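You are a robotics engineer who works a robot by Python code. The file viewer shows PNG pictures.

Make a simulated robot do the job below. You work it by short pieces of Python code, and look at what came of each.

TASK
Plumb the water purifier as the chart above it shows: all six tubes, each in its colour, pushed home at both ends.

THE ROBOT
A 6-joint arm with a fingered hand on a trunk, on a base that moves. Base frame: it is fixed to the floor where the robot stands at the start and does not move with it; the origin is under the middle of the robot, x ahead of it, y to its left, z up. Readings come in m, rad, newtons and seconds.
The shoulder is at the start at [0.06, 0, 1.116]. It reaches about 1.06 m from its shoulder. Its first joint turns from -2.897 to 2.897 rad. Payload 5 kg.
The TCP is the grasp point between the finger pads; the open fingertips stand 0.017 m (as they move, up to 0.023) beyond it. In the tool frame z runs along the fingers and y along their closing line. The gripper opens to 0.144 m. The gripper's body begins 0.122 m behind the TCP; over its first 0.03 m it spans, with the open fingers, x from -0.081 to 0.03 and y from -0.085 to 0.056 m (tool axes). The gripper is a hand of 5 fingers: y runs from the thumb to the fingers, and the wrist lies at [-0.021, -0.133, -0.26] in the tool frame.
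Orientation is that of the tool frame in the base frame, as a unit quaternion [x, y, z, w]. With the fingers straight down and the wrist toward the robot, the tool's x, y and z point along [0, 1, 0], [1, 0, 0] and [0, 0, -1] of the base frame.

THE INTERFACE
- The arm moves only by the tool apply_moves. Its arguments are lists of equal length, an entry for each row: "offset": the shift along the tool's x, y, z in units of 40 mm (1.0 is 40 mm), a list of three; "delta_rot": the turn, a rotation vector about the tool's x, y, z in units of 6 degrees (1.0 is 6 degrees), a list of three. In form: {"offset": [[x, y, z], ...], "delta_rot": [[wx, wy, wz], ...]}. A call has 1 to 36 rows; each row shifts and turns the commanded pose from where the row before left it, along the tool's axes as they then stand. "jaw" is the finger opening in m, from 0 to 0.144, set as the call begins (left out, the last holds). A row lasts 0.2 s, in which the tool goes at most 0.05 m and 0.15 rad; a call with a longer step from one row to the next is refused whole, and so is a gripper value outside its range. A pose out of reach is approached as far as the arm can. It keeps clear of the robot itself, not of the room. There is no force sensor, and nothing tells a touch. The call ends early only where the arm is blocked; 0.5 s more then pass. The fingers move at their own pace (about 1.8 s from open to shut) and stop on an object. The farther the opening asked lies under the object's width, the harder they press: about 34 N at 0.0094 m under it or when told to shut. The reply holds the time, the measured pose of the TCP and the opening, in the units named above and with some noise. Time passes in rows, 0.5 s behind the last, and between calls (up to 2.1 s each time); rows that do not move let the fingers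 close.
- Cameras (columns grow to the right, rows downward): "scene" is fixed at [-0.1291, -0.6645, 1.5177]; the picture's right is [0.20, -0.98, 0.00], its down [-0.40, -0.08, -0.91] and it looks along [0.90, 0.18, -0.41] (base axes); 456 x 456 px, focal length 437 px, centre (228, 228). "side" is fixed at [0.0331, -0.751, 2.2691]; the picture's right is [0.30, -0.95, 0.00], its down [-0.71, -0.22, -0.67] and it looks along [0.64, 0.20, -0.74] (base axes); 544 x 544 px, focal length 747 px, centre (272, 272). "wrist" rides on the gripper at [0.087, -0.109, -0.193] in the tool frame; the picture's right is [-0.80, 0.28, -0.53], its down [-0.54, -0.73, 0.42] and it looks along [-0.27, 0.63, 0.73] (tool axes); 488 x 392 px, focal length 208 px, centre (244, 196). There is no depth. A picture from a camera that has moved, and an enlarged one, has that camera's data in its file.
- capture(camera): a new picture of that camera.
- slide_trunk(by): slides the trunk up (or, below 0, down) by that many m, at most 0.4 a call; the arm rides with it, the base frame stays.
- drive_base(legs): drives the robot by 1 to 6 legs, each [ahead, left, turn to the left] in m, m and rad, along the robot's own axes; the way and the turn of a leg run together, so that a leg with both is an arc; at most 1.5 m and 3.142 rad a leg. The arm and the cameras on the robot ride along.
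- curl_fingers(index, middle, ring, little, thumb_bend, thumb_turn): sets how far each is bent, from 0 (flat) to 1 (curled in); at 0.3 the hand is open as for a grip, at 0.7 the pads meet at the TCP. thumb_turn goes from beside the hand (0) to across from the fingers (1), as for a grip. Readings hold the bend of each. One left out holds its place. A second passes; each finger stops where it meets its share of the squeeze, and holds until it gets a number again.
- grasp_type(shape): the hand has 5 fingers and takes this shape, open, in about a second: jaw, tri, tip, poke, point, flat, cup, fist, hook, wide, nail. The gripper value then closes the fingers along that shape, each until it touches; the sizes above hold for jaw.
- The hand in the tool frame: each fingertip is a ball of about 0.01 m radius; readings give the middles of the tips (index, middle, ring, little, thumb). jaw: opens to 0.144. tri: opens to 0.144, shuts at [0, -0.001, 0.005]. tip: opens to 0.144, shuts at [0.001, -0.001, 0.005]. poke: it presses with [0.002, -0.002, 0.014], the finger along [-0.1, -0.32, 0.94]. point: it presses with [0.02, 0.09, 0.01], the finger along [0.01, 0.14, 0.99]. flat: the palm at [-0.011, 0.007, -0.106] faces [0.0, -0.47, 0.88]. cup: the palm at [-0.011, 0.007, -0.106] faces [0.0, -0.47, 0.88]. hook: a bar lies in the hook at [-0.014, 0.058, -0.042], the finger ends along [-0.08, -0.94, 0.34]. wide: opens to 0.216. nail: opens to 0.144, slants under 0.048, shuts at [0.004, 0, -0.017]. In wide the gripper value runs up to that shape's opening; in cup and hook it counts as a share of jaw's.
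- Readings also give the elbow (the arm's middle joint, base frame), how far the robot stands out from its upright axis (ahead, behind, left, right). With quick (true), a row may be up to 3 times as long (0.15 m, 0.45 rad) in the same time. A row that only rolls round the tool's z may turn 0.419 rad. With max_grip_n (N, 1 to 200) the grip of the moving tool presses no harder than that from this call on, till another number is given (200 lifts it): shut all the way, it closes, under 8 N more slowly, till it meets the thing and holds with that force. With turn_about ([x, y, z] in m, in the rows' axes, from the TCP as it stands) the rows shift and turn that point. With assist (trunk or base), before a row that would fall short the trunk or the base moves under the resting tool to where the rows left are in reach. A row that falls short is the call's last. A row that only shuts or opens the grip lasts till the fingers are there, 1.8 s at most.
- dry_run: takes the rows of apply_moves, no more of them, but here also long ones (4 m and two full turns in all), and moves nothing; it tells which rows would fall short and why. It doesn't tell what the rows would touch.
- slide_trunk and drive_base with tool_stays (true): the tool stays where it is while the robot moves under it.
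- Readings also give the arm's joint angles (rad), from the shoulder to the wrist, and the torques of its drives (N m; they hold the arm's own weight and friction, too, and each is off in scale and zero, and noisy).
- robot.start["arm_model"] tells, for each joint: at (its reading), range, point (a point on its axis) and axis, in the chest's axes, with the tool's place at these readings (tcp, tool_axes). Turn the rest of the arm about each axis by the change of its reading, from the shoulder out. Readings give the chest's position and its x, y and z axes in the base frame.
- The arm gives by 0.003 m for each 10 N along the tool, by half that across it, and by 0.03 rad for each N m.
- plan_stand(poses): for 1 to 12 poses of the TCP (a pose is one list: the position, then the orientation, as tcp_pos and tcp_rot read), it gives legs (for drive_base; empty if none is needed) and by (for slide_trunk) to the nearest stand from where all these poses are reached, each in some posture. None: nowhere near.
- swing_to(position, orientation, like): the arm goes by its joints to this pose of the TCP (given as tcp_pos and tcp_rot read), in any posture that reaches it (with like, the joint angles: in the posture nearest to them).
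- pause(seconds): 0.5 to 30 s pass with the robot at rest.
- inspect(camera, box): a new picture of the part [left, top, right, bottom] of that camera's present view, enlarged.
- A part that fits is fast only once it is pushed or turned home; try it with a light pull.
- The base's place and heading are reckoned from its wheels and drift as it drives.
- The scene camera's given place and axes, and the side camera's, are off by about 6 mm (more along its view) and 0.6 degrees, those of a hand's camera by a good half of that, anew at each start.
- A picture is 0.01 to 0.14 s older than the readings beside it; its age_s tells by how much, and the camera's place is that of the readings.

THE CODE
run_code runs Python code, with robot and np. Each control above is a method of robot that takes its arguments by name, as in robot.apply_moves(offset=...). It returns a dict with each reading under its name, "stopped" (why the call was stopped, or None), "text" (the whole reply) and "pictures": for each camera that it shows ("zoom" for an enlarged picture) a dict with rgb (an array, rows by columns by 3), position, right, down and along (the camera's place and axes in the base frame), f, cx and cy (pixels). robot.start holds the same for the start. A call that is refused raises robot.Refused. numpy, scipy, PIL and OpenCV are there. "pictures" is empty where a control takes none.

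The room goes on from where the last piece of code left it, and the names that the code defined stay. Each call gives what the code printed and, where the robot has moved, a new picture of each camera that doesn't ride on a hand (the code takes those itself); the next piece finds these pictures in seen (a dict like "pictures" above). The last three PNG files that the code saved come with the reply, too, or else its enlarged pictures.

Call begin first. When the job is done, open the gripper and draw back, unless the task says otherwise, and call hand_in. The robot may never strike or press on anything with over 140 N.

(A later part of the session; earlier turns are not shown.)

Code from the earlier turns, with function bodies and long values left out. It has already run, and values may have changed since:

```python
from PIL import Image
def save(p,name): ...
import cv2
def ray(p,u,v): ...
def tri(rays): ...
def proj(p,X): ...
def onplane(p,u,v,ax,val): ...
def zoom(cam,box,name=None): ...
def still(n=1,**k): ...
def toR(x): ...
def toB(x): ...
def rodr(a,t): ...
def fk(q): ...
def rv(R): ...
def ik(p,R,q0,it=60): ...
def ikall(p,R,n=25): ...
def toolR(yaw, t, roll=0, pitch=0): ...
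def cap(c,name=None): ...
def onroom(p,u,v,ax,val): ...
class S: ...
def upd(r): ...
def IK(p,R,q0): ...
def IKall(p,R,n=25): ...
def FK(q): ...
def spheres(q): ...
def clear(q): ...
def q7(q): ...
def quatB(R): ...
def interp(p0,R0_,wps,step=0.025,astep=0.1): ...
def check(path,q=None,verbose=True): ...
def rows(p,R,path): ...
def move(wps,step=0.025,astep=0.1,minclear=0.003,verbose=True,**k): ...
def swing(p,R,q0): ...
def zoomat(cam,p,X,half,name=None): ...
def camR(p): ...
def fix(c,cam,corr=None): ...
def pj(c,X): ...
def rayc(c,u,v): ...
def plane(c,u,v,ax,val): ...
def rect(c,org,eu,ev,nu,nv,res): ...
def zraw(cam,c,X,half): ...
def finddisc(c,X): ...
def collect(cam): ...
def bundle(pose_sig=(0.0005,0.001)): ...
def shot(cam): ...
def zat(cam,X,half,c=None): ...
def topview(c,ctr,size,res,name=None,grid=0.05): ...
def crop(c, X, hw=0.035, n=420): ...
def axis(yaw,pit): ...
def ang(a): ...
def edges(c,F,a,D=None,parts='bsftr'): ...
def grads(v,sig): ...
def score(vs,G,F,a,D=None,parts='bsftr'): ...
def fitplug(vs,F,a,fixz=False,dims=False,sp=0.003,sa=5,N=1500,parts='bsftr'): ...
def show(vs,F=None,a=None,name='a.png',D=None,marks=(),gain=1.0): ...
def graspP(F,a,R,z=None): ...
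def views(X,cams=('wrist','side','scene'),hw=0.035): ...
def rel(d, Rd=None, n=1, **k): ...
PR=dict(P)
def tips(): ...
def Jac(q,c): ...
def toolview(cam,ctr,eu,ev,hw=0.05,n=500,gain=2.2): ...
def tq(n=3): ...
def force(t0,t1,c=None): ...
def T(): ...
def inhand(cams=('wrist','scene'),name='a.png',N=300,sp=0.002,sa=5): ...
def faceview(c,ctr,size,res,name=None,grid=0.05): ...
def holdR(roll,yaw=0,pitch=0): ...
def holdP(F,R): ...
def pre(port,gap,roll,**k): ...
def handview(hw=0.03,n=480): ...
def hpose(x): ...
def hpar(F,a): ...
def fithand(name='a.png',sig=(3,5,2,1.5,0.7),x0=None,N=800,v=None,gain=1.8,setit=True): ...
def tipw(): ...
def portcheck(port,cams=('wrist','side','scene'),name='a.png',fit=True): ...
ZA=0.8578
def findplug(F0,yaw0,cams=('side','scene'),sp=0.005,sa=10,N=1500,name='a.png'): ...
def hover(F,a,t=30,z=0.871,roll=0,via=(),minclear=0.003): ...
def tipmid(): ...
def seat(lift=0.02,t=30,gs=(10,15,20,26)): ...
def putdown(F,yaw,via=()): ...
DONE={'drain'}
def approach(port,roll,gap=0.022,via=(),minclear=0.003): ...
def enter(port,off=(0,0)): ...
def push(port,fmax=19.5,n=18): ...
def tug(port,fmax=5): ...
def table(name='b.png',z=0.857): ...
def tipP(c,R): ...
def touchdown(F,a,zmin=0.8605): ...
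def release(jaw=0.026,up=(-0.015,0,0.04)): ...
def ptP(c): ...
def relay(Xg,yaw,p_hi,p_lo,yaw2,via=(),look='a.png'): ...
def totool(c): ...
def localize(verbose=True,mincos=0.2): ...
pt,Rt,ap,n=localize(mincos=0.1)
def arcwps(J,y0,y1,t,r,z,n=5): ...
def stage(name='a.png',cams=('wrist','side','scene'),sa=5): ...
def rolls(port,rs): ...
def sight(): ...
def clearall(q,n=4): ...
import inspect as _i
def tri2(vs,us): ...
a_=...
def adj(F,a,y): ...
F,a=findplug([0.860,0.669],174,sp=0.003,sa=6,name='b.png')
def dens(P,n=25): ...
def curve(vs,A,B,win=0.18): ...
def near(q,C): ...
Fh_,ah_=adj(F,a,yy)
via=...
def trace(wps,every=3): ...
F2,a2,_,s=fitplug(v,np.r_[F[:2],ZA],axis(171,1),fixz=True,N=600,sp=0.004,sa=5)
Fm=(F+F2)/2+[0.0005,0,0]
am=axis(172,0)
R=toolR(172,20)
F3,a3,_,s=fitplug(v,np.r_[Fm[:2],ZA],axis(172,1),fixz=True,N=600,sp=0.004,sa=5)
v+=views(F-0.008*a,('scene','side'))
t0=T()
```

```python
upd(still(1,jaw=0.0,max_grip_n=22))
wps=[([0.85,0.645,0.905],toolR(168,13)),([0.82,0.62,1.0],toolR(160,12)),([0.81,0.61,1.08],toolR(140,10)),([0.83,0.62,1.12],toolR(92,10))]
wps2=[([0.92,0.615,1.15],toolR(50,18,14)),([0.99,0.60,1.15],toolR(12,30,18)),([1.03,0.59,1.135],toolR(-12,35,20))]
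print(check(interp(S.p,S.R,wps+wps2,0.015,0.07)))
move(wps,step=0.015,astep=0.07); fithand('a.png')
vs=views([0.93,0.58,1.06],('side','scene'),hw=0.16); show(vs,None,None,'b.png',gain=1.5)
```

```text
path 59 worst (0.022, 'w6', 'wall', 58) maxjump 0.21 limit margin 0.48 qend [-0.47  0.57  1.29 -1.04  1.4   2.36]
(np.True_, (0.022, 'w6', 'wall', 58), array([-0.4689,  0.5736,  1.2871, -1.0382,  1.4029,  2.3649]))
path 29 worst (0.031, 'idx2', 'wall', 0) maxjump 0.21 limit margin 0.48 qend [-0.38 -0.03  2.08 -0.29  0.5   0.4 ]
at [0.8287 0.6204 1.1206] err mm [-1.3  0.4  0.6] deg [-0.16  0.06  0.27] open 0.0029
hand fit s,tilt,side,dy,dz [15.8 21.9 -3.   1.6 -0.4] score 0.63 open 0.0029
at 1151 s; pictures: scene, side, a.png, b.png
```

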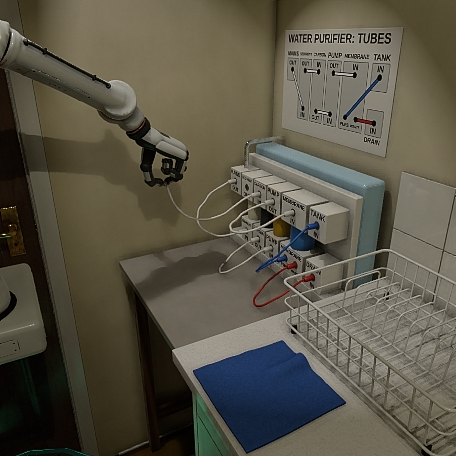

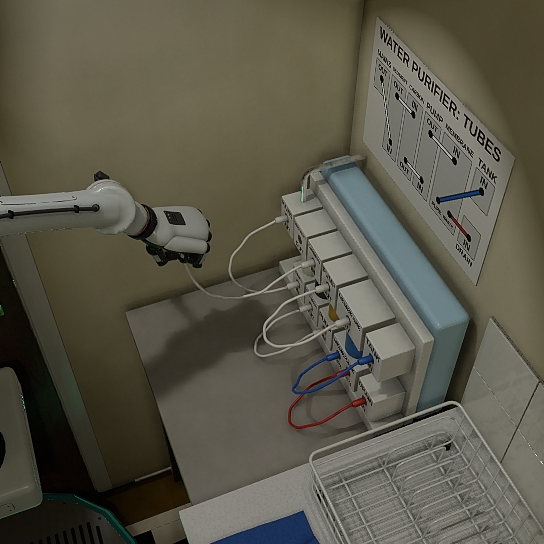

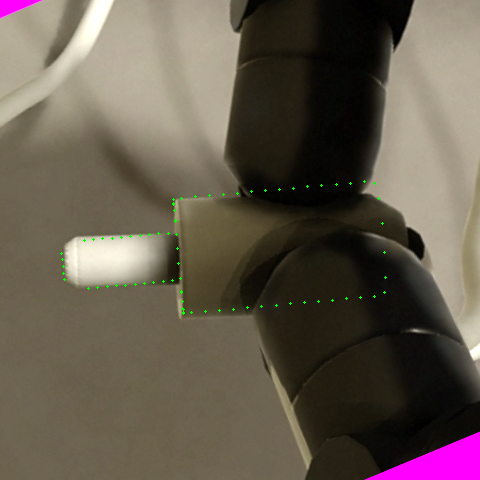

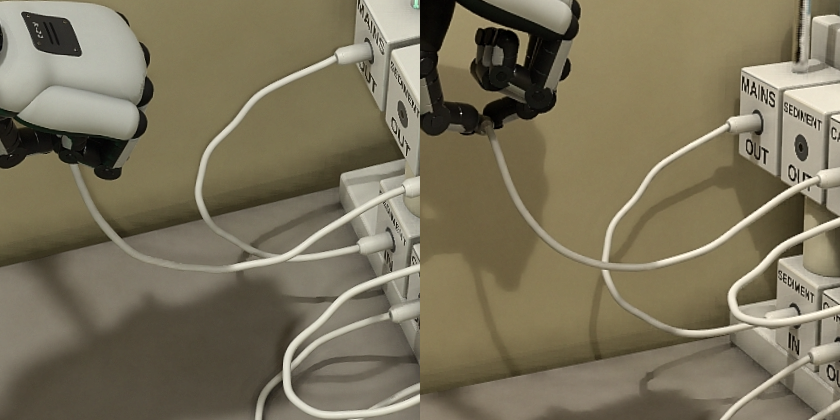

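```python
move(wps2,step=0.015,astep=0.07); stage('a.png'); rolls('sed_out',(18,21,24,28)); print(np.round(np.array(S.r['fingertips'])[[0,4]]*1e3,1))
```

```text
path 30 worst (0.022, 'w6', 'wall', 29) maxjump 0.09 limit margin 0.51 qend [-0.47  0.57  1.29 -1.04  1.4   2.37]
at [1.03   0.5889 1.1356] err mm [ 0.  -1.1  0.6] deg [ 0.3  -0.16  0.14] open 0.003
hand fit s,tilt,side,dy,dz [14.7 19.8  0.8 -0.7 -0. ] score 0.62 open 0.003
loc ['sed_out'] d mm [ 0.8 -0.5  0.3] deg [-0.01 -0.04 -0.03] sd [0.4 0.3 0.9]
3-view [15.4  8.8 -0.4 -1.5  1. ] score 0.52
sed_out 18 [(True, [-0.92, 1.8, 1.5], (0.037, 'w6', 'wall')), (False, [-1.11, 2.16, 1.2], (0.009, 'idx2', 'blocks'))]
sed_out 21 [(True, [-0.85, 1.75, 1.51], (0.039, 'idx2', 'blocks')), (False, [-1.03, 2.11, 1.22], (0.005, 'idx2', 'blocks'))]
sed_out 24 [(True, [-0.78, 1.69, 1.52], (0.039, 'idx2', 'blocks')), (False, [-0.94, 2.04, 1.27], (0.001, 'idx2', 'blocks'))]
sed_out 28 [(True, [-0.68, 1.63, 1.52], (0.039, 'idx2', 'blocks')), (True, [-0.79, 1.88, 1.35], (0.0, 'idx2', 'blocks'))]
[[  5.7  10.3 -15.7]
 [  0.2 -16.7 -16.3]]
at 1158 s; pictures: scene, side, a.png
```

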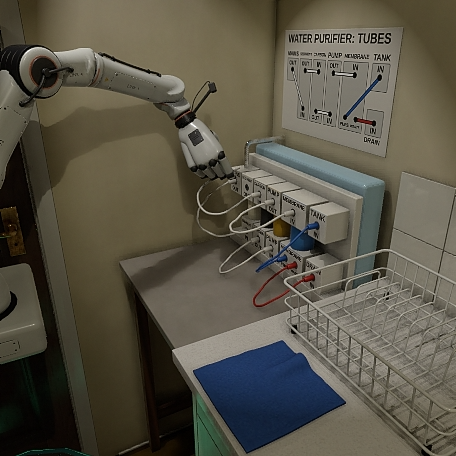

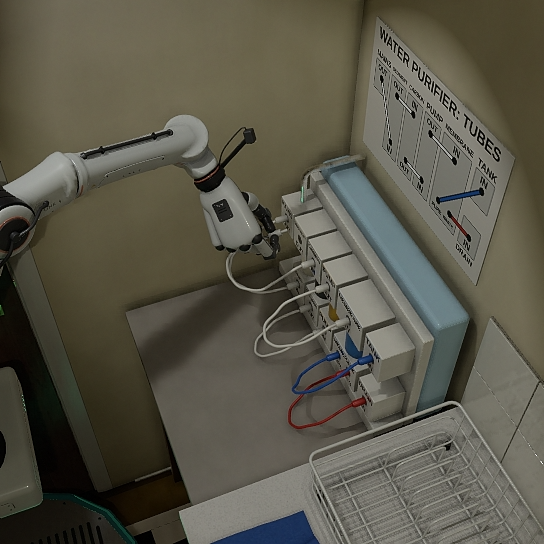

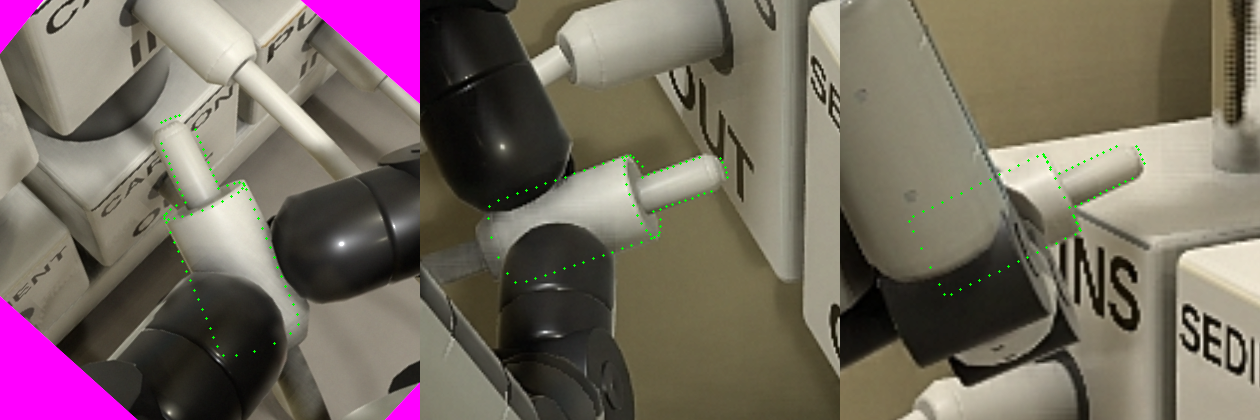

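```python
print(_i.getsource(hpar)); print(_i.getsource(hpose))
keep=(S.Fh.copy(),S.ah.copy())
move([([1.025,0.585,1.125],toolR(-22,32,16))],step=0.01,astep=0.05)
pt,Rt,ap,n=localize()
F=pt+Rt@S.Fh; a=Rt@S.ah; vs=views(F-0.002*a); vs[0]=ap(vs[0])
for k in range(2):
    F_,a_,_,s=fitplug(vs,F,a,N=1000,sp=0.0018,sa=6); print(np.round(hpar(Rt.T@(F_-pt),Rt.T@a_),1),'score %.2f'%s)
show(vs,F_,a_,'a.png',gain=1.5); show(vs,None,None,'b.png',gain=1.5)
```

```text
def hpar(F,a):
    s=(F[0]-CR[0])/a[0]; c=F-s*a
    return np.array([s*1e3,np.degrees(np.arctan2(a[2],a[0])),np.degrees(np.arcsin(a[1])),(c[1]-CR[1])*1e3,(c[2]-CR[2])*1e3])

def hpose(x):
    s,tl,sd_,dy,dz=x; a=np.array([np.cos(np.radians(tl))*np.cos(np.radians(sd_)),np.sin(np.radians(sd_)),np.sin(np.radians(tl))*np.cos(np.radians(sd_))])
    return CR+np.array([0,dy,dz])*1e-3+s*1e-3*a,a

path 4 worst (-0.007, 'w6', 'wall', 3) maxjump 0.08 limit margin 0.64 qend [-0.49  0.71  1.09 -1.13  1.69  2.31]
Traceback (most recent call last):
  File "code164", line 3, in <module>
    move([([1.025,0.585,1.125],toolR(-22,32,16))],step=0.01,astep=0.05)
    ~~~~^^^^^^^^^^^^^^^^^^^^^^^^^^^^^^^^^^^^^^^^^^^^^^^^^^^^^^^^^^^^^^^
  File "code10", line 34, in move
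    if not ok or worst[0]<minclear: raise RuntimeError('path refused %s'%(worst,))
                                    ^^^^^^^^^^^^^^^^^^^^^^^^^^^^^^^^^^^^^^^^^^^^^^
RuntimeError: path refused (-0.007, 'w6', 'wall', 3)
at 1158 s; pictures: none, as the robot has not moved
```

```python
move([([1.02,0.555,1.135],toolR(-16,34,12))],step=0.01,astep=0.05)
pt,Rt,ap,n=localize()
F=pt+Rt@S.Fh; a=Rt@S.ah; vs=views(F-0.002*a); vs[0]=ap(vs[0])
for k in range(2):
    F_,a_,_,s=fitplug(vs,F,a,N=1000,sp=0.0018,sa=6); print(np.round(hpar(Rt.T@(F_-pt),Rt.T@a_),1),'score %.2f'%s)
show(vs,F_,a_,'a.png',gain=1.5); show(vs,None,None,'b.png',gain=1.5)
```

```text
path 4 worst (0.017, 'w6', 'wall', 3) maxjump 0.05 limit margin 0.65 qend [-0.47  0.61  1.25 -1.18  1.58  2.3 ]
at [1.02   0.5557 1.1358] err mm [-0.   0.7  0.8] deg [ 0.02 -0.05 -0.35] open 0.0031
loc ['sed_out'] d mm [0.5 0.6 0.1] deg [ 0.02 -0.02  0.01] sd [0.4 0.3 1. ]
[15.2 12.2 -2.4 -0.6  0.5] score 0.59
[15.5  8.  -1.1 -0.7  1.7] score 0.54
at 1159 s; pictures: scene, side, a.png, b.png
```

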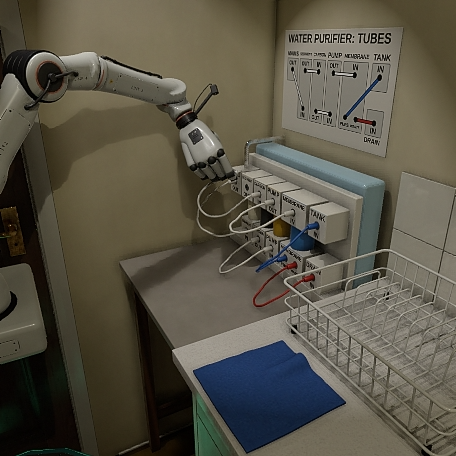

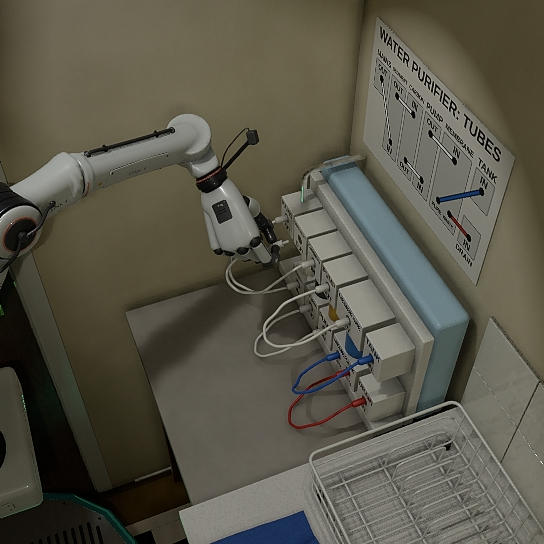

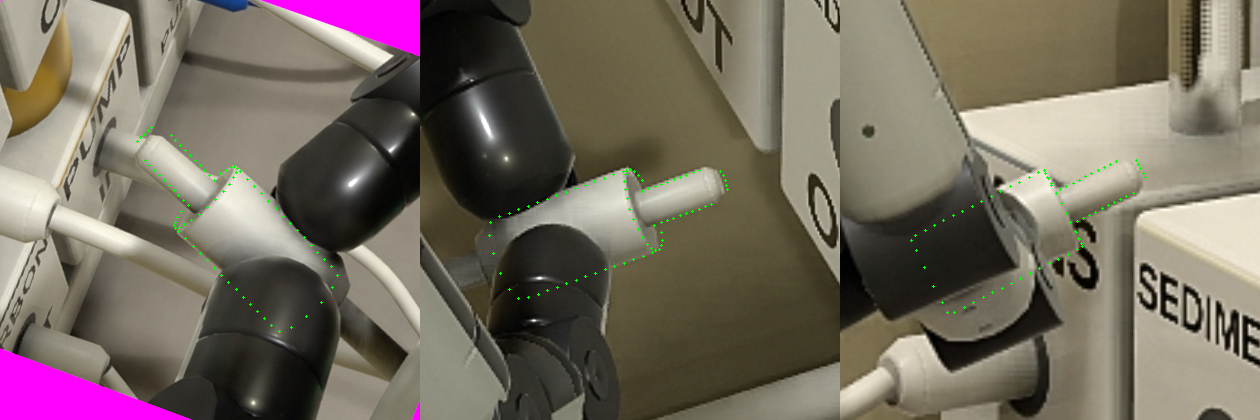

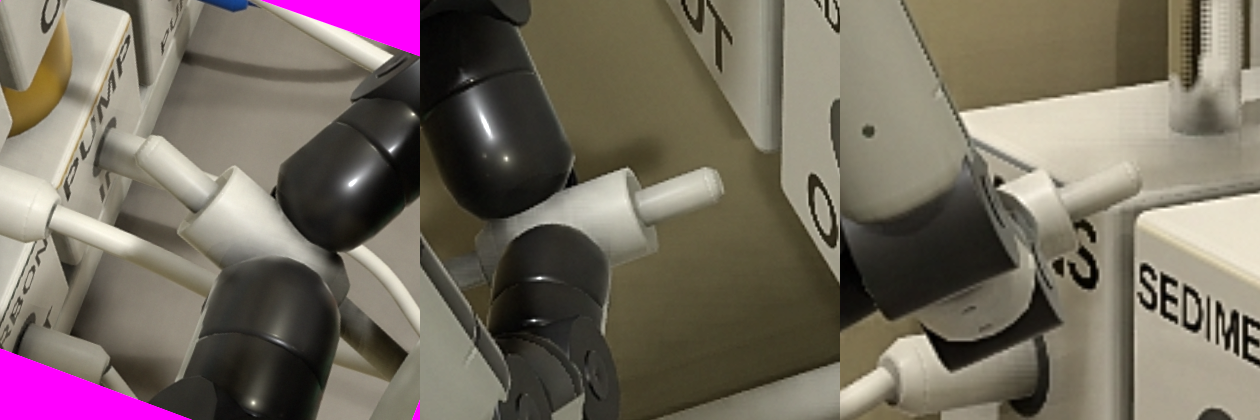

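```python
S.Fh,S.ah=hpose([15.2,11.5,-1.8,-0.7,0.6])
NB=np.vstack([np.linspace(PR[k],PR[k]-[0.03,0,0],8) for k in ('mains','carb_in')])
def nearp(q): return sorted([(round(float(np.linalg.norm(NB-c,axis=1).min()-r-0.008),3),n) for n,c,r in spheres(q)])[:2]
for pitch in (0,3,6):
  for roll in (18,22,26,30):
    p,R=pre('sed_out',-0.019,roll,pitch=-pitch*0+pitch); q,ok=IK(p,R,S.q)
    print(pitch,roll,ok,np.round(q,2),clearall(q)[:2],nearp(q),'plug dir',np.round(ang(R@S.ah),1))
```

```text
0 18 False [-0.37  1.28  0.13 -1.09  2.1   1.29] [(0.004, 'th1', 'blocks'), (0.005, 'idx2', 'blocks')] [(0.001, 'curl4'), (0.004, 'idx2')] plug dir [-0. -0.]
0 22 False [-0.35  1.23  0.21 -0.98  2.03  1.33] [(-0.0, 'th1', 'blocks'), (0.001, 'idx2', 'blocks')] [(-0.002, 'curl4'), (0.001, 'idx2')] plug dir [-0.  0.]
0 26 True [-0.32  1.1   0.45 -0.82  1.85  1.44] [(-0.0, 'th1', 'blocks'), (0.001, 'idx2', 'blocks')] [(-0.005, 'curl4'), (-0.003, 'idx2')] plug dir [-0. -0.]
0 30 True [-0.3   1.04  0.55 -0.71  1.75  1.47] [(-0.0, 'th1', 'blocks'), (0.001, 'idx2', 'blocks')] [(-0.007, 'curl4'), (-0.007, 'idx2')] plug dir [-0.  0.]
3 18 True [-0.38  1.08  0.49 -0.96  1.82  1.52] [(0.001, 'th1', 'blocks'), (0.002, 'idx1', 'blocks')] [(0.0, 'curl4'), (0.005, 'idx2')] plug dir [-0.  3.]
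3 22 True [-0.35  1.03  0.59 -0.86  1.73  1.55] [(0.001, 'th1', 'blocks'), (0.002, 'idx1', 'blocks')] [(-0.003, 'curl4'), (0.0, 'idx2')] plug dir [-0.  3.]
3 26 True [-0.33  0.98  0.66 -0.76  1.65  1.57] [(0.001, 'idx1', 'blocks'), (0.002, 'idx2', 'blocks')] [(-0.006, 'curl4'), (-0.004, 'idx2')] plug dir [-0.  3.]
3 30 True [-0.3   0.95  0.72 -0.66  1.58  1.58] [(0.001, 'idx1', 'blocks'), (0.002, 'idx2', 'blocks')] [(-0.008, 'idx2'), (-0.007, 'curl4')] plug dir [0. 3.]
6 18 True [-0.39  0.99  0.68 -0.92  1.66  1.65] [(0.002, 'idx1', 'blocks'), (0.003, 'th1', 'blocks')] [(-0.001, 'curl4'), (0.004, 'idx2')] plug dir [-0.  6.]
6 22 True [-0.36  0.95  0.75 -0.82  1.58  1.67] [(0.001, 'idx1', 'blocks'), (0.003, 'idx2', 'blocks')] [(-0.004, 'curl4'), (-0.001, 'idx2')] plug dir [-0.  6.]
6 26 True [-0.34  0.91  0.8  -0.72  1.51  1.67] [(0.001, 'idx1', 'blocks'), (0.003, 'idx2', 'blocks')] [(-0.006, 'curl4'), (-0.005, 'idx2')] plug dir [-0.  6.]
6 30 True [-0.31  0.88  0.85 -0.63  1.44  1.66] [(0.001, 'idx1', 'blocks'), (0.002, 'idx2', 'blocks')] [(-0.009, 'idx2'), (-0.008, 'curl4')] plug dir [0. 6.]
at 1159 s; pictures: none, as the robot has not moved
```

```python
p,R=pre('sed_out',0.035,18,pitch=3.5); p2,R2_=pre('sed_out',0.016,17,pitch=3.5)
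move([(p+[0,-0.005,0.04],R),(p+[0,0,0.01],R),(p2,R2_)],step=0.012,astep=0.05)
fithand('b.png',sig=(2,1.0,2,2,0.3),gain=2.2)
print('tip',np.round((tipw()-PR['sed_out'])*1e3,1),'dir',np.round(ang(S.R@S.ah),1))
vs=views(PR['sed_out']-[0.02,0,0],('wrist','side','scene'),hw=0.04); show(vs,S.p+S.R@S.Fh,S.R@S.ah,'a.png',gain=1.6,marks=[PR['sed_out']])
```

```text
path 15 worst (0.019, 'w6', 'wall', 0) maxjump 0.07 limit margin 0.75 qend [-0.4   0.88  0.86 -0.91  1.64  1.69]
at [1.0557 0.6162 1.0655] err mm [ 1.2 -0.7  0.7] deg [0.07 0.05 0.11] open 0.003
hand fit s,tilt,side,dy,dz [15.3 12.6 -3.2 -0.1  0.6] score 0.61 open 0.003
tip [-14.7  -0.4   1.1] dir [1.8 2.9]
at 1163 s; pictures: scene, side, b.png, a.png
```

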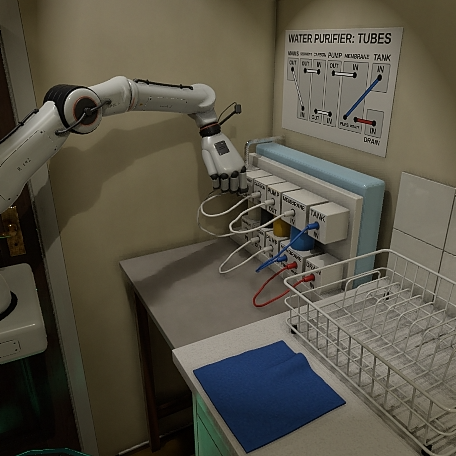

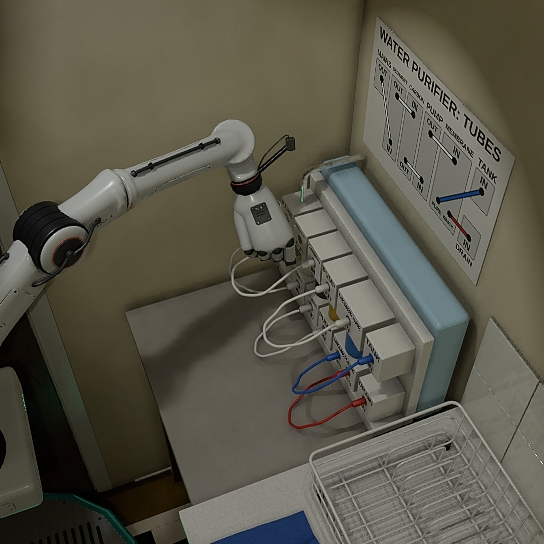

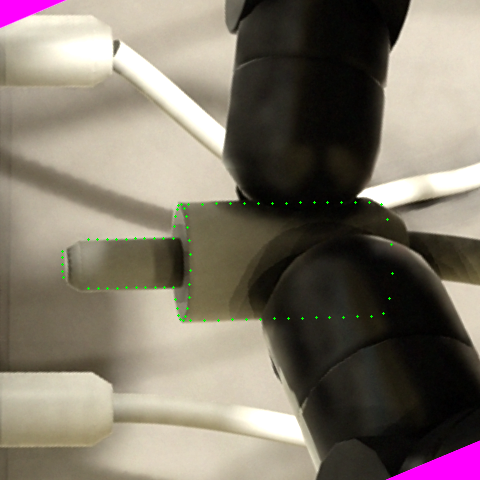

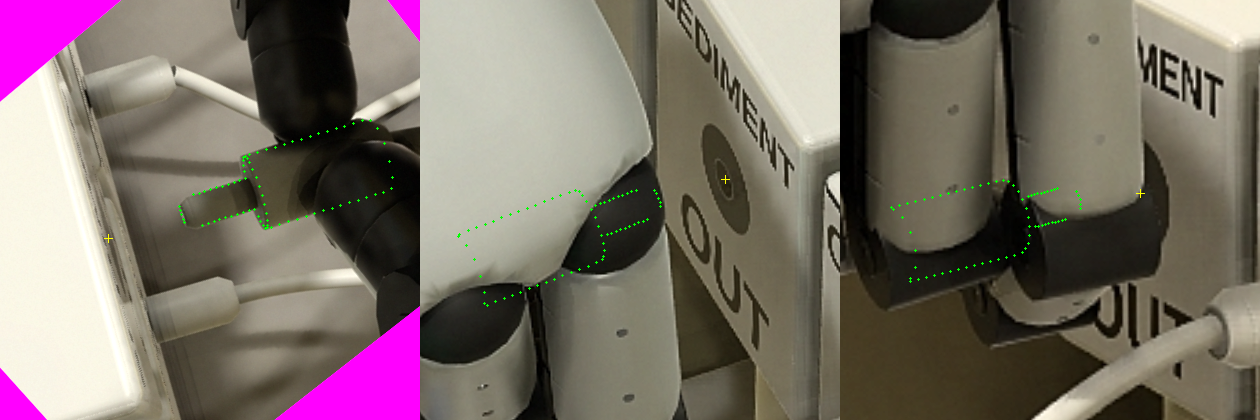

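```python
d,f=enter('sed_out')
if d>4.5:
    push('sed_out')
portcheck('sed_out',fit=False)
```

```text
enter [(-2.4, 0.6), (-0.3, 0.2), (1.2, 0.0), (2.6, -0.8), (3.1, -2.0), (6.8, 0.2)] lat [ 1.8 -1.5] [0.2 2.1 2.6]
push [(6.7, -1.6), (7.1, -5.0), (8.5, -4.0), (10.5, -5.4), (10.7, -9.9), (10.8, -11.3), (11.6, -15.0), (11.7, -19.0), (14.1, -19.8), (14.5, -21.6), (15.6, -24.4)] lat [0.9 0.1] [-24.4  -3.3   0.3] open 0.0031
sed_out face rel port mm [0. 0. 0.] [0. 0.] score 0.00
at 1175 s; pictures: scene, side, a.png
```

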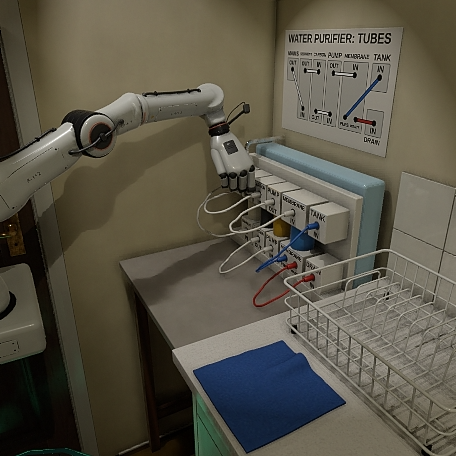

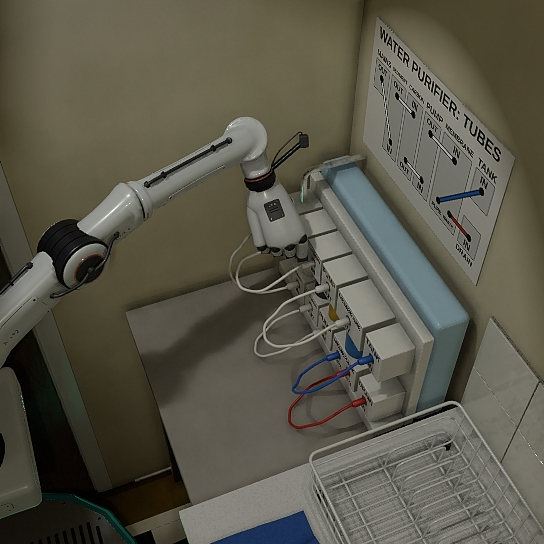

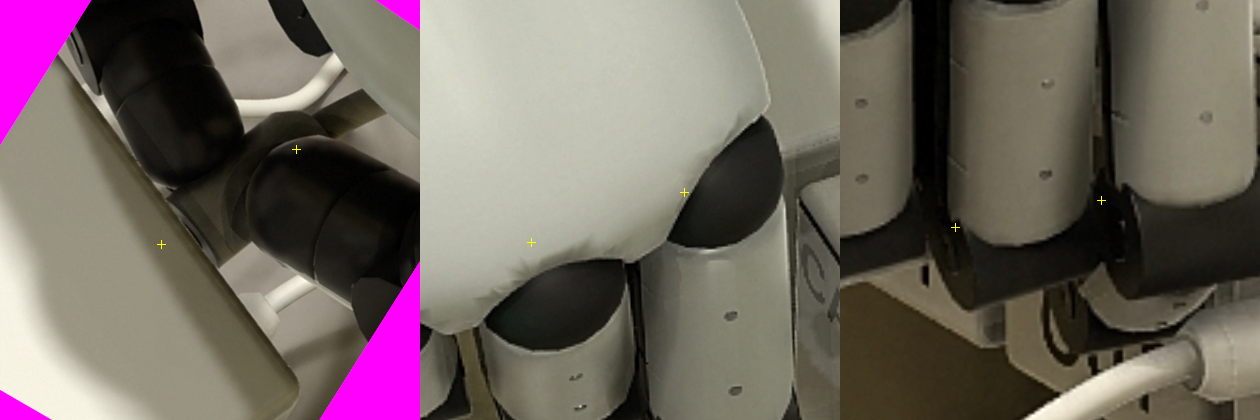

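```python
v=handview(); show([v],None,None,'b.png',gain=2.6)
print(np.round(np.array(S.r['fingertips'])[[0,4]]*1e3,1), S.p, [np.round(t,4) for t in tips()])
x=fithand('a.png',sig=(3,4,3,2,1),gain=2.6,setit=False); F,a=hpose(x); print('face rel port',np.round((S.p+S.R@F-PR['sed_out'])*1e3,1),np.round(ang(S.R@a),1))
for i in range(3):
    rel([-0.002,0,0]); print(np.round(force(S.t0,T()),1),np.round((tipw()-PR['sed_out'])*1e3,1))
x=fithand('c.png',sig=(3,4,3,2,1),gain=2.6,setit=False); F,a=hpose(x); print('face rel port',np.round((S.p+S.R@F-PR['sed_out'])*1e3,1),np.round(ang(S.R@a),1))
```

```text
[[  5.4  10.8 -14.5]
 [ -4.1 -15.  -19.4]] [1.086  0.6177 1.0645] [array([1.0873, 0.6028, 1.076 ]), array([1.0774, 0.6269, 1.0859])]
hand fit s,tilt,side,dy,dz [10.5 15.5 -0.5  0.1  0.6] score 0.36 open 0.0031
face rel port [-3.6 -0.2 -1.6] [-0.4 -0.7]
[-19.1  -1.4   1.1] [15.5  0.8  0.3]
[-13.   -1.3   0.7] [15.4  0.8  0.3]
[-7.4  0.2  1.7] [14.7  1.1 -1.1]
hand fit s,tilt,side,dy,dz [12.1 20.2 -0.8  0.7  0.2] score 0.38 open 0.003
face rel port [-3.  -0.4 -3.7] [ 1.6 -4.9]
at 1176 s; pictures: scene, side, b.png, a.png, c.png
```

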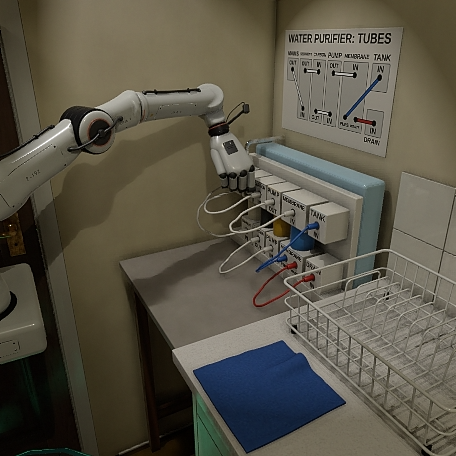

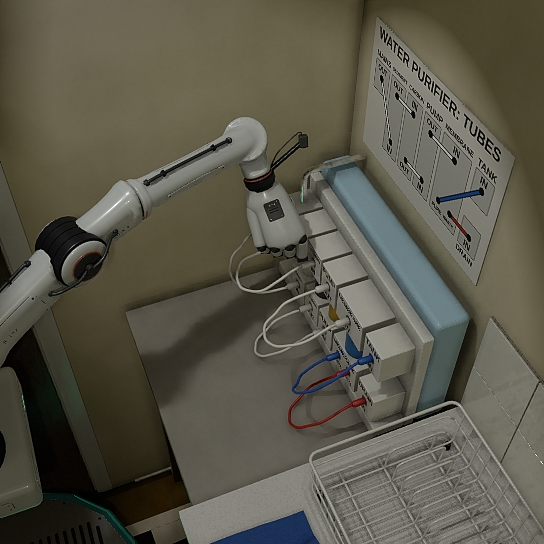

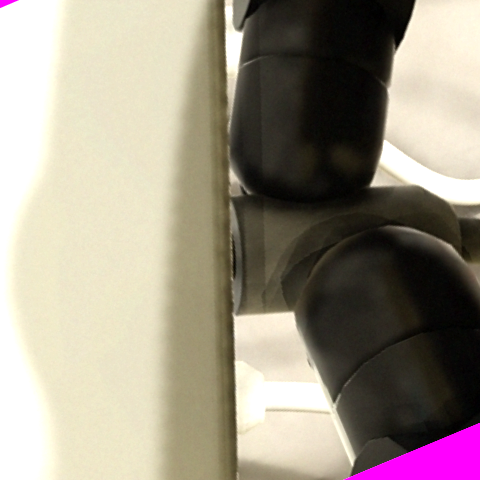

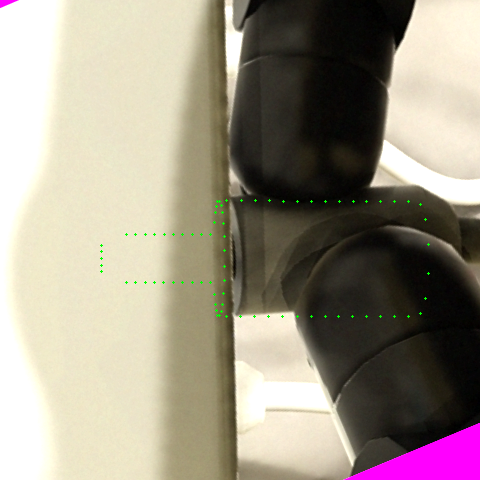

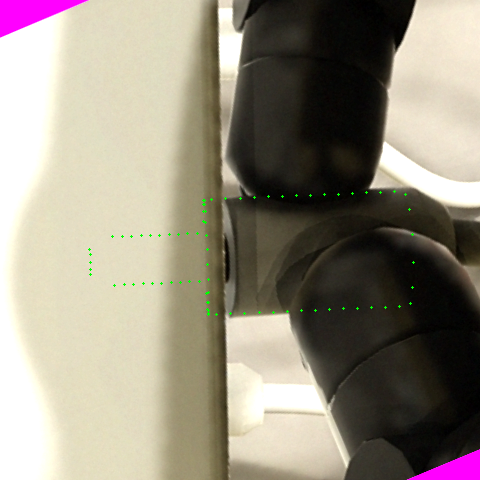

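```python
for i in range(3):
    rel([-0.0015,0,0]); f=force(S.t0,T()); print(np.round(f,1),np.round((tipw()-PR['sed_out'])*1e3,1))
    if f[0]>-2: break
upd(still(1,jaw=0.0,max_grip_n=8)); upd(still(3)); upd(still(1,jaw=0.017)); upd(still(3))
print(S.r['opening'],np.round(np.array(S.r['fingertips'])[[0,4]]*1e3,1))
v=handview(); show([v],None,None,'b.png',gain=2.6)
portcheck('sed_out',fit=False)
```

```text
[-3.   1.2  1.6] [14.1  1.1 -1. ]
[0.9 2.8 1.6] [14.2  1.4 -0.8]
0.018 [[  3.6  19.4 -15.9]
 [  2.7 -20.2 -17.8]]
sed_out face rel port mm [0. 0. 0.] [0. 0.] score 0.00
at 1181 s; pictures: scene, side, b.png, a.png
```

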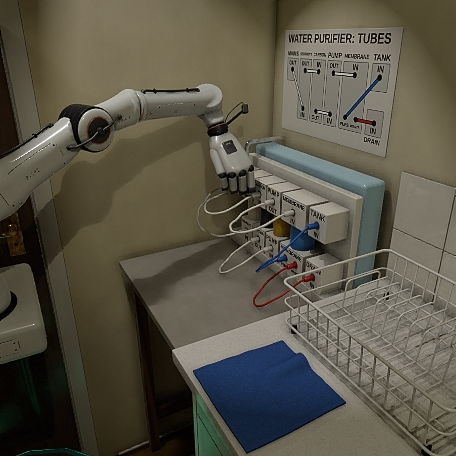

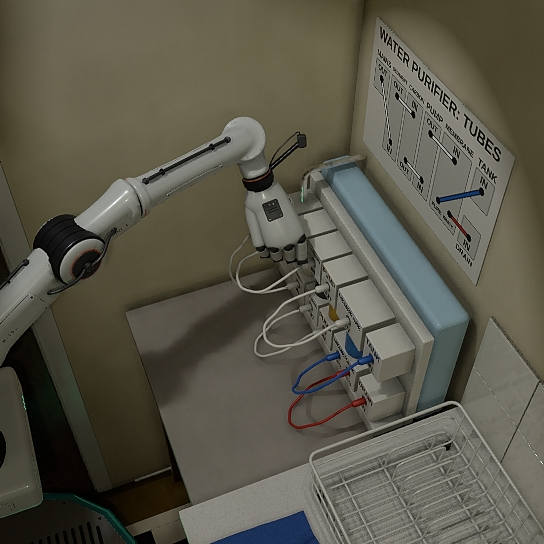

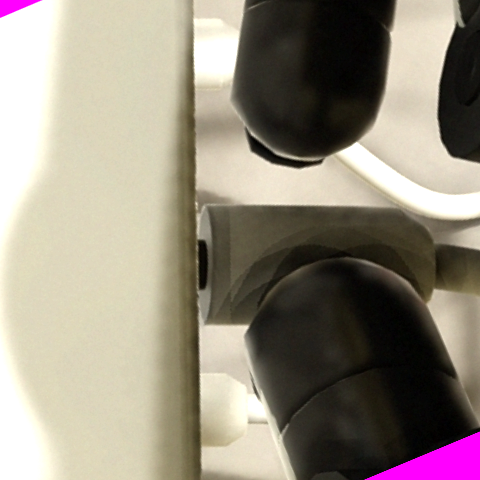

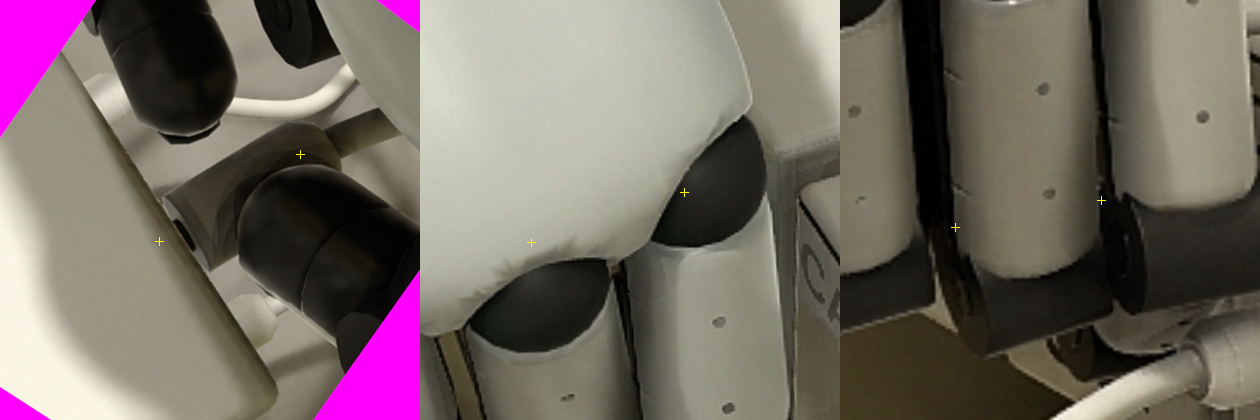

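```python
vs=views(PR['sed_out']-[0.018,0,0],('wrist',)); F,a,_,s=fitplug(vs,PR['sed_out']-[0.006,0,0],axis(0,0),N=400,sp=0.0012,sa=2,parts='bfr')
print(np.round((F-PR['sed_out'])*1e3,1),np.round(ang(a),1),s); show(vs,F,a,'c.png',gain=2.4)
S.Fh,S.ah=hpose([17,20,0,0.5,-0.3])
R=holdR(18); p=holdP(PR['sed_out']-[0.006,0,0],R); q,ok=IK(p,R,S.q); print(ok,clearall(q)[:3],nearp(q),np.round((p-S.p)*1e3,1))
move([(p,R)],step=0.003,astep=0.03,minclear=0.0)
for i in range(2): rel((p-S.p)*0.7)
print(np.round((p-S.p)*1e3,1))
v=handview(); show([v],S.Fh,S.ah,'b.png',gain=2.6)
```

```text
[-3.4  1.8  0.6] [-0.1 -5.1] 0.6924303151841513
True [(0.015, 'idx1', 'blocks'), (0.016, 'th1', 'blocks'), (0.018, 'idx2', 'blocks')] [(0.005, 'idx2'), (0.008, 'curl4')] [-3.9  2.4  1.6]
path 4 worst (0.01, 'idx1', 'blocks', 0) maxjump 0.10 limit margin 0.67 qend [-0.4   0.88  0.89 -0.9   1.52  1.8 ]
at [1.0796 0.6193 1.0646] err mm [ 1.3  0.8 -0.7] deg [ 0.42  0.05 -0.17] open 0.0181
[-0.   0.3  0.4]
at 1183 s; pictures: scene, side, c.png, b.png
```

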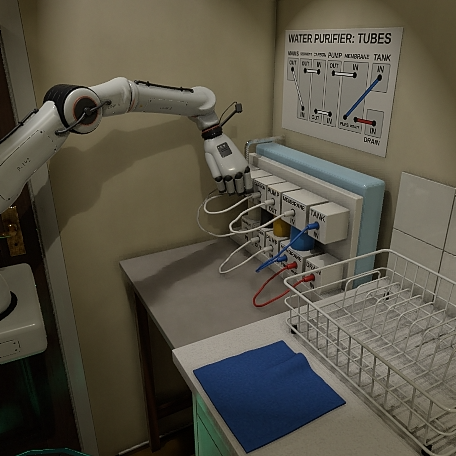

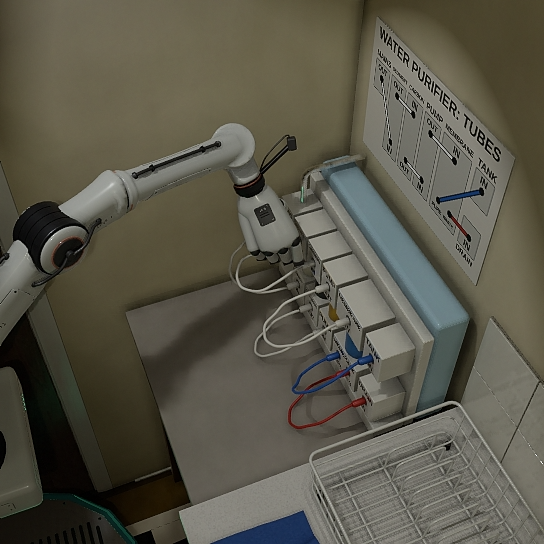

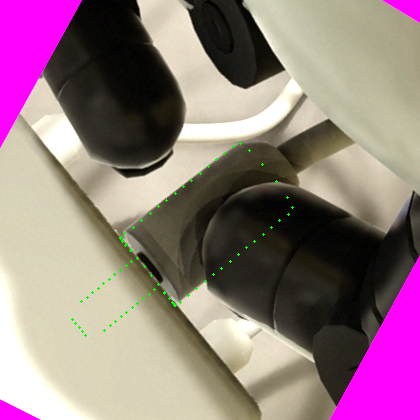

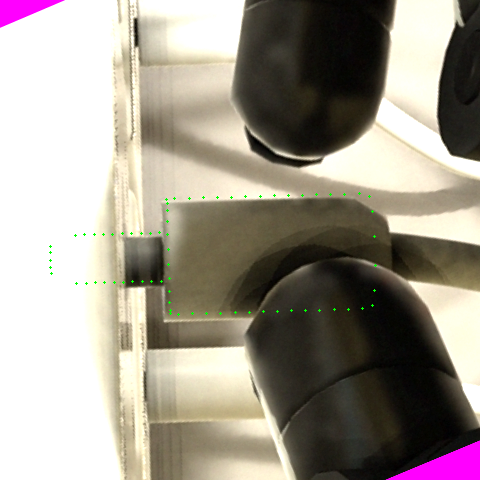

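```python
S.t0=T()
upd(still(1,jaw=0.0,max_grip_n=5)); upd(still(4)); print(S.r['opening'],np.round(np.array(S.r['fingertips'])[[0,4]]*1e3,1).tolist(),np.round(force(S.t0,T()),1))
for g in (12,20,26):
    upd(still(6,jaw=0.0,max_grip_n=g)); print(g,S.r['opening'],np.round(np.array(S.r['fingertips'])[[0,4]]*1e3,1).tolist(),np.round(force(S.t0,T()),1))
x=fithand('a.png',sig=(2,2,2,1.5,0.5),gain=2.4); print(np.round((tipw()-PR['sed_out'])*1e3,1),np.round(ang(S.R@S.ah),1))
```

```text
0.0043 [[4.6, 11.3, -15.4], [3.5, -17.0, -17.2]] [-0.6 -0.1 -0.1]
12 0.0035 [[4.6, 11.3, -15.4], [3.5, -17.0, -17.2]] [0.7 0.1 0.2]
20 0.0033 [[4.6, 11.3, -15.4], [3.5, -17.0, -17.2]] [1.  0.5 0. ]
26 0.003 [[4.6, 11.3, -15.4], [3.4, -16.0, -16.8]] [-0.2  1.  -0.3]
hand fit s,tilt,side,dy,dz [17.9 18.1  1.  -0.4  0. ] score 0.49 open 0.003
[9.3 0.7 0.5] [-1.7  1.3]
at 1189 s; pictures: scene, side, a.png
```

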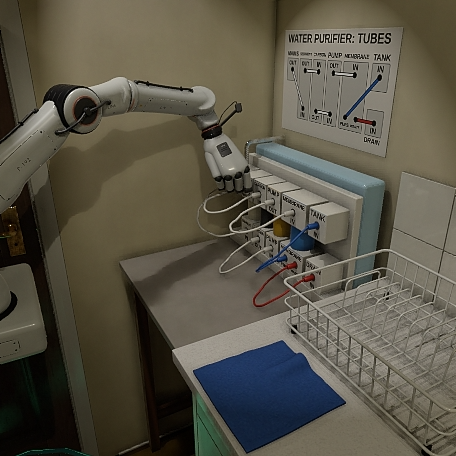

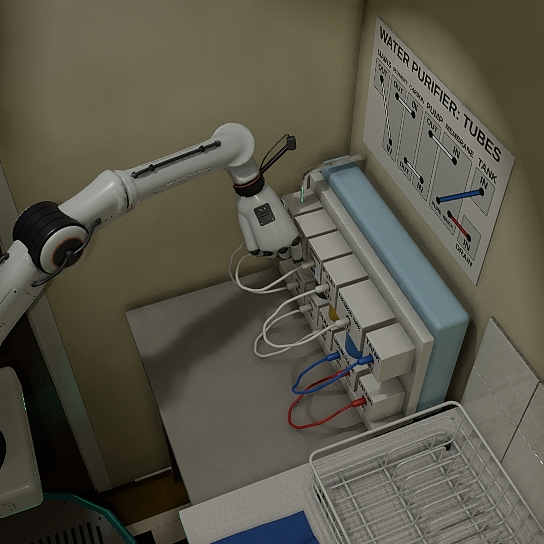

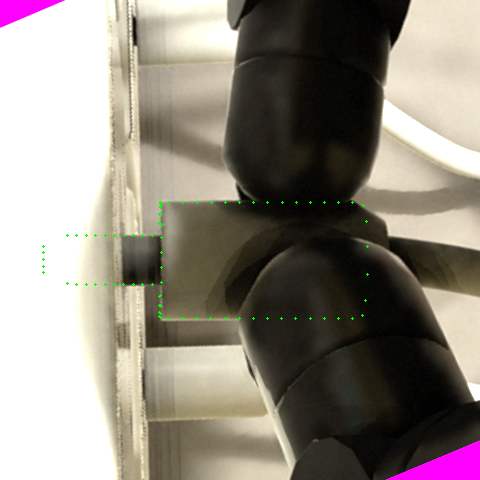

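```python
S.t0=T(); push('sed_out'); print(np.round(np.array(S.r['fingertips'])[[0,4]]*1e3,1).tolist())
v=handview(); show([v],None,None,'b.png',gain=2.6)
```

```text
push [(9.6, -3.2), (11.0, -5.8), (11.6, -8.9), (12.0, -10.9), (14.1, -9.4), (15.4, -9.0), (15.8, -11.3), (15.9, -15.3), (19.2, -18.0), (19.2, -20.2)] lat [2.1 0.4] [-20.2  -2.2  -0.3] open 0.003
[[4.6, 11.4, -15.0], [0.3, -14.8, -17.1]]
at 1195 s; pictures: scene, side, b.png
```

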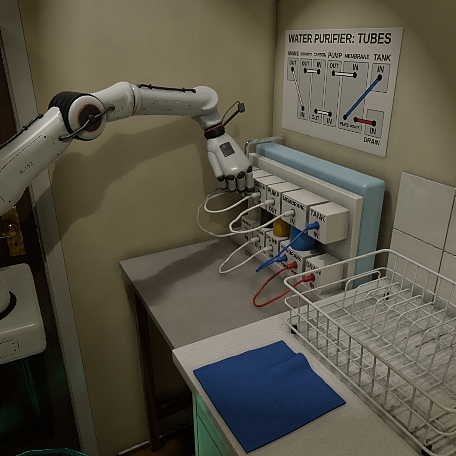

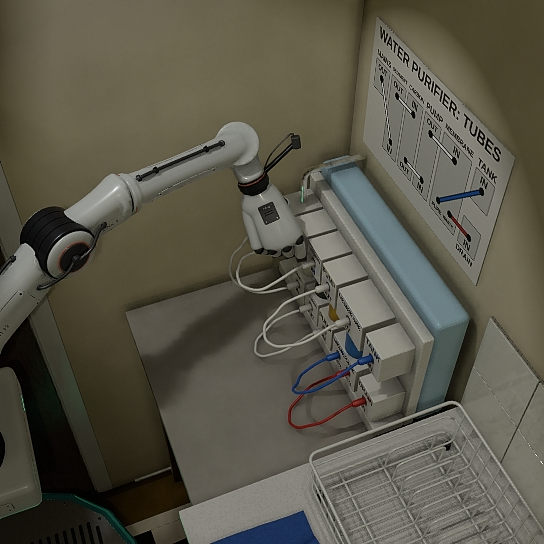

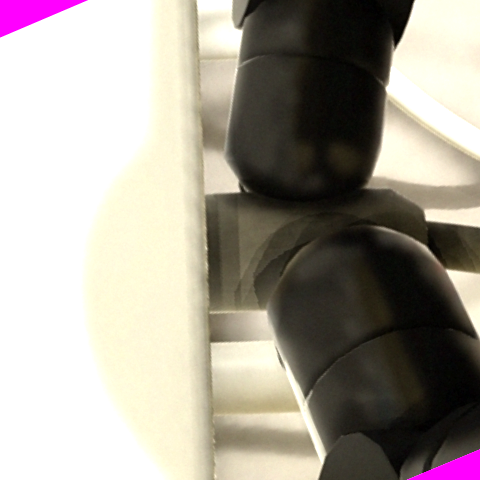

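```python
tug('sed_out'); release(0.02,(-0.016,-0.010,0.04))
move([([0.99,0.55,1.20],toolR(8,28,16))],step=0.015,astep=0.06)
portcheck('sed_out')
```

```text
tug [(19.1, -13.6), (18.9, -8.3), (17.8, -1.8), (17.3, 2.6), (16.2, 6.2)]
path 9 worst (0.037, 'idx1', 'blocks', 0) maxjump 0.08 limit margin 0.97 qend [-0.37  0.33  1.45 -0.9   1.29  1.84]
at [0.991  0.5517 1.2025] err mm [1.  1.7 2.5] deg [ 0.08  0.09 -0.28] open 0.0199
sed_out face rel port mm [ 0.6  1.1 -0.6] [-0.3 -0.4] score 0.62
at 1204 s; pictures: scene, side, a.png
```

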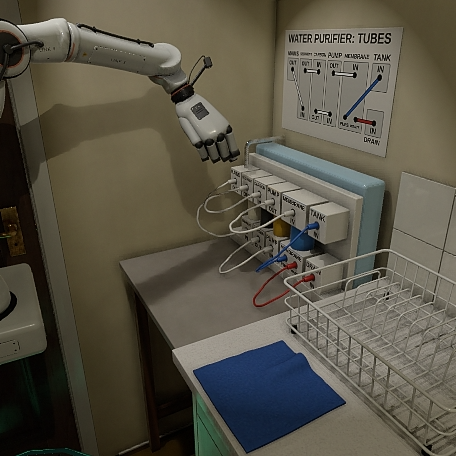

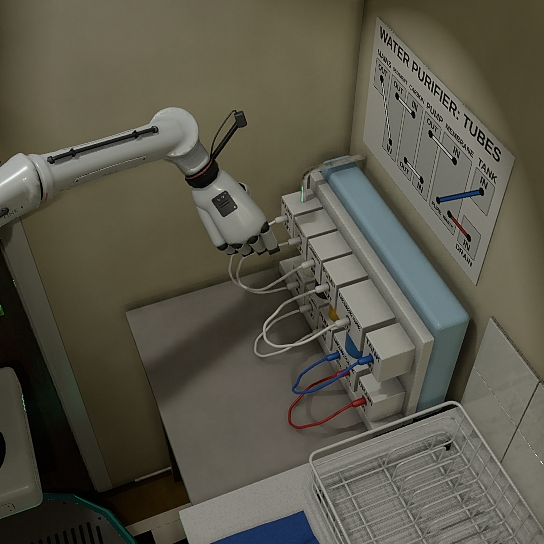

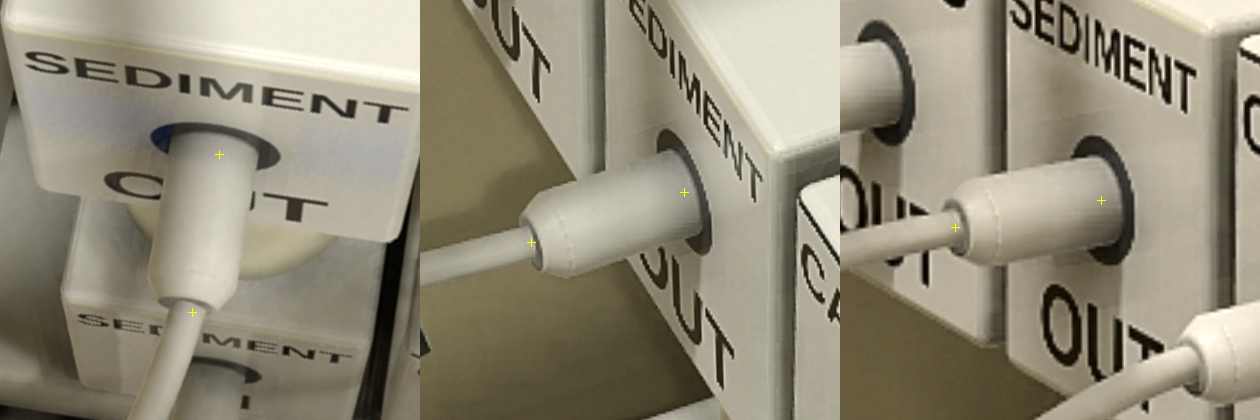

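```python
DONE.add('sed_out')
move([([0.90,0.45,1.25],toolR(25,25,12)),([0.80,0.42,1.28],toolR(45,22,12))],step=0.02,astep=0.07)
names=['mains','sed_out','carb_in','pump_out','mem_in','tank','sed_in','carb_out','pump_in','pure','waste','drain']
tiles={'scene':[],'side':[]}
for k in names:
    X=PR[k]; vs=views(X-[0.012,0,0],('scene','side'),hw=0.028)
    F,a,_,s=fitplug(vs,X-[0.001,0,0],axis(0,0),N=200,sp=0.0012,sa=1.5,parts='bfr')
    print(k,np.round((F-X)*1e3,1),np.round(ang(a),1),'%.2f'%s)
    for v in vs:
        im=np.clip(v['rgb'].astype(float)*1.6,0,255).astype(np.uint8).copy()
        for m in (X,X-[0.028,0,0]):
            u=pj(v,m); cv2.drawMarker(im,(int(u[0]),int(u[1])),(255,255,0),0,11,1)
        cv2.putText(im,k,(6,410),0,0.9,(0,255,0),2); tiles[v['cam']].append(cv2.resize(im,(330,330),interpolation=cv2.INTER_AREA))
for cam,nm in (('scene','a.png'),('side','b.png')):
    t_=tiles[cam]; Image.fromarray(np.vstack([np.hstack(t_[i:i+4]) for i in (0,4,8)])).save(nm)
z1=zoom('scene',[275,20,415,160])['rgb']; z2=zoom('scene',[185,150,355,320])['rgb']
Image.fromarray(np.clip(np.hstack([cv2.resize(z1,(720,720)),cv2.resize(z2,(720,720))])*1.3,0,255).astype(np.uint8)).save('c.png')
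```

```text
path 14 worst (0.119, 'w6', 'wall', 0) maxjump 0.12 limit margin 0.62 qend [ 0.   -0.3   1.94 -0.42  1.12  0.68]
at [0.7979 0.4185 1.2797] err mm [-2.1 -1.5 -0.3] deg [-0.4  -0.33  0.12] open 0.0198
mains [ 0.  -0.1  0. ] [-1.1 -0.4] 0.72
sed_out [-0.3  0.3 -0.2] [ 1.6 -1.1] 0.73
carb_in [-0.5  0.  -0.4] [ 3.3 -0. ] 0.76
pump_out [-0.4  0.4 -0.3] [0.5 0.3] 0.75
mem_in [-0.6 -0.1 -0.2] [0.8 1.2] 0.74
tank [-0.3  0.5  0.4] [ 0.4 -1.5] 0.82
sed_in [-0.6 -0.5  0.6] [0.2 1.3] 0.63
carb_out [-0.8 -0.  -0.3] [1.9 0.1] 0.62
pump_in [-0.2  0.3 -0.4] [1. 0.] 0.60
pure [-0.2  0.6 -0.2] [1.7 0.2] 0.82
waste [-0.   0.2  0.4] [ 1.2 -0.5] 0.80
drain [ 0.3  0.8 -1. ] [1.3 0.2] 0.84
at 1208 s; pictures: scene, side, a.png, b.png, c.png
```

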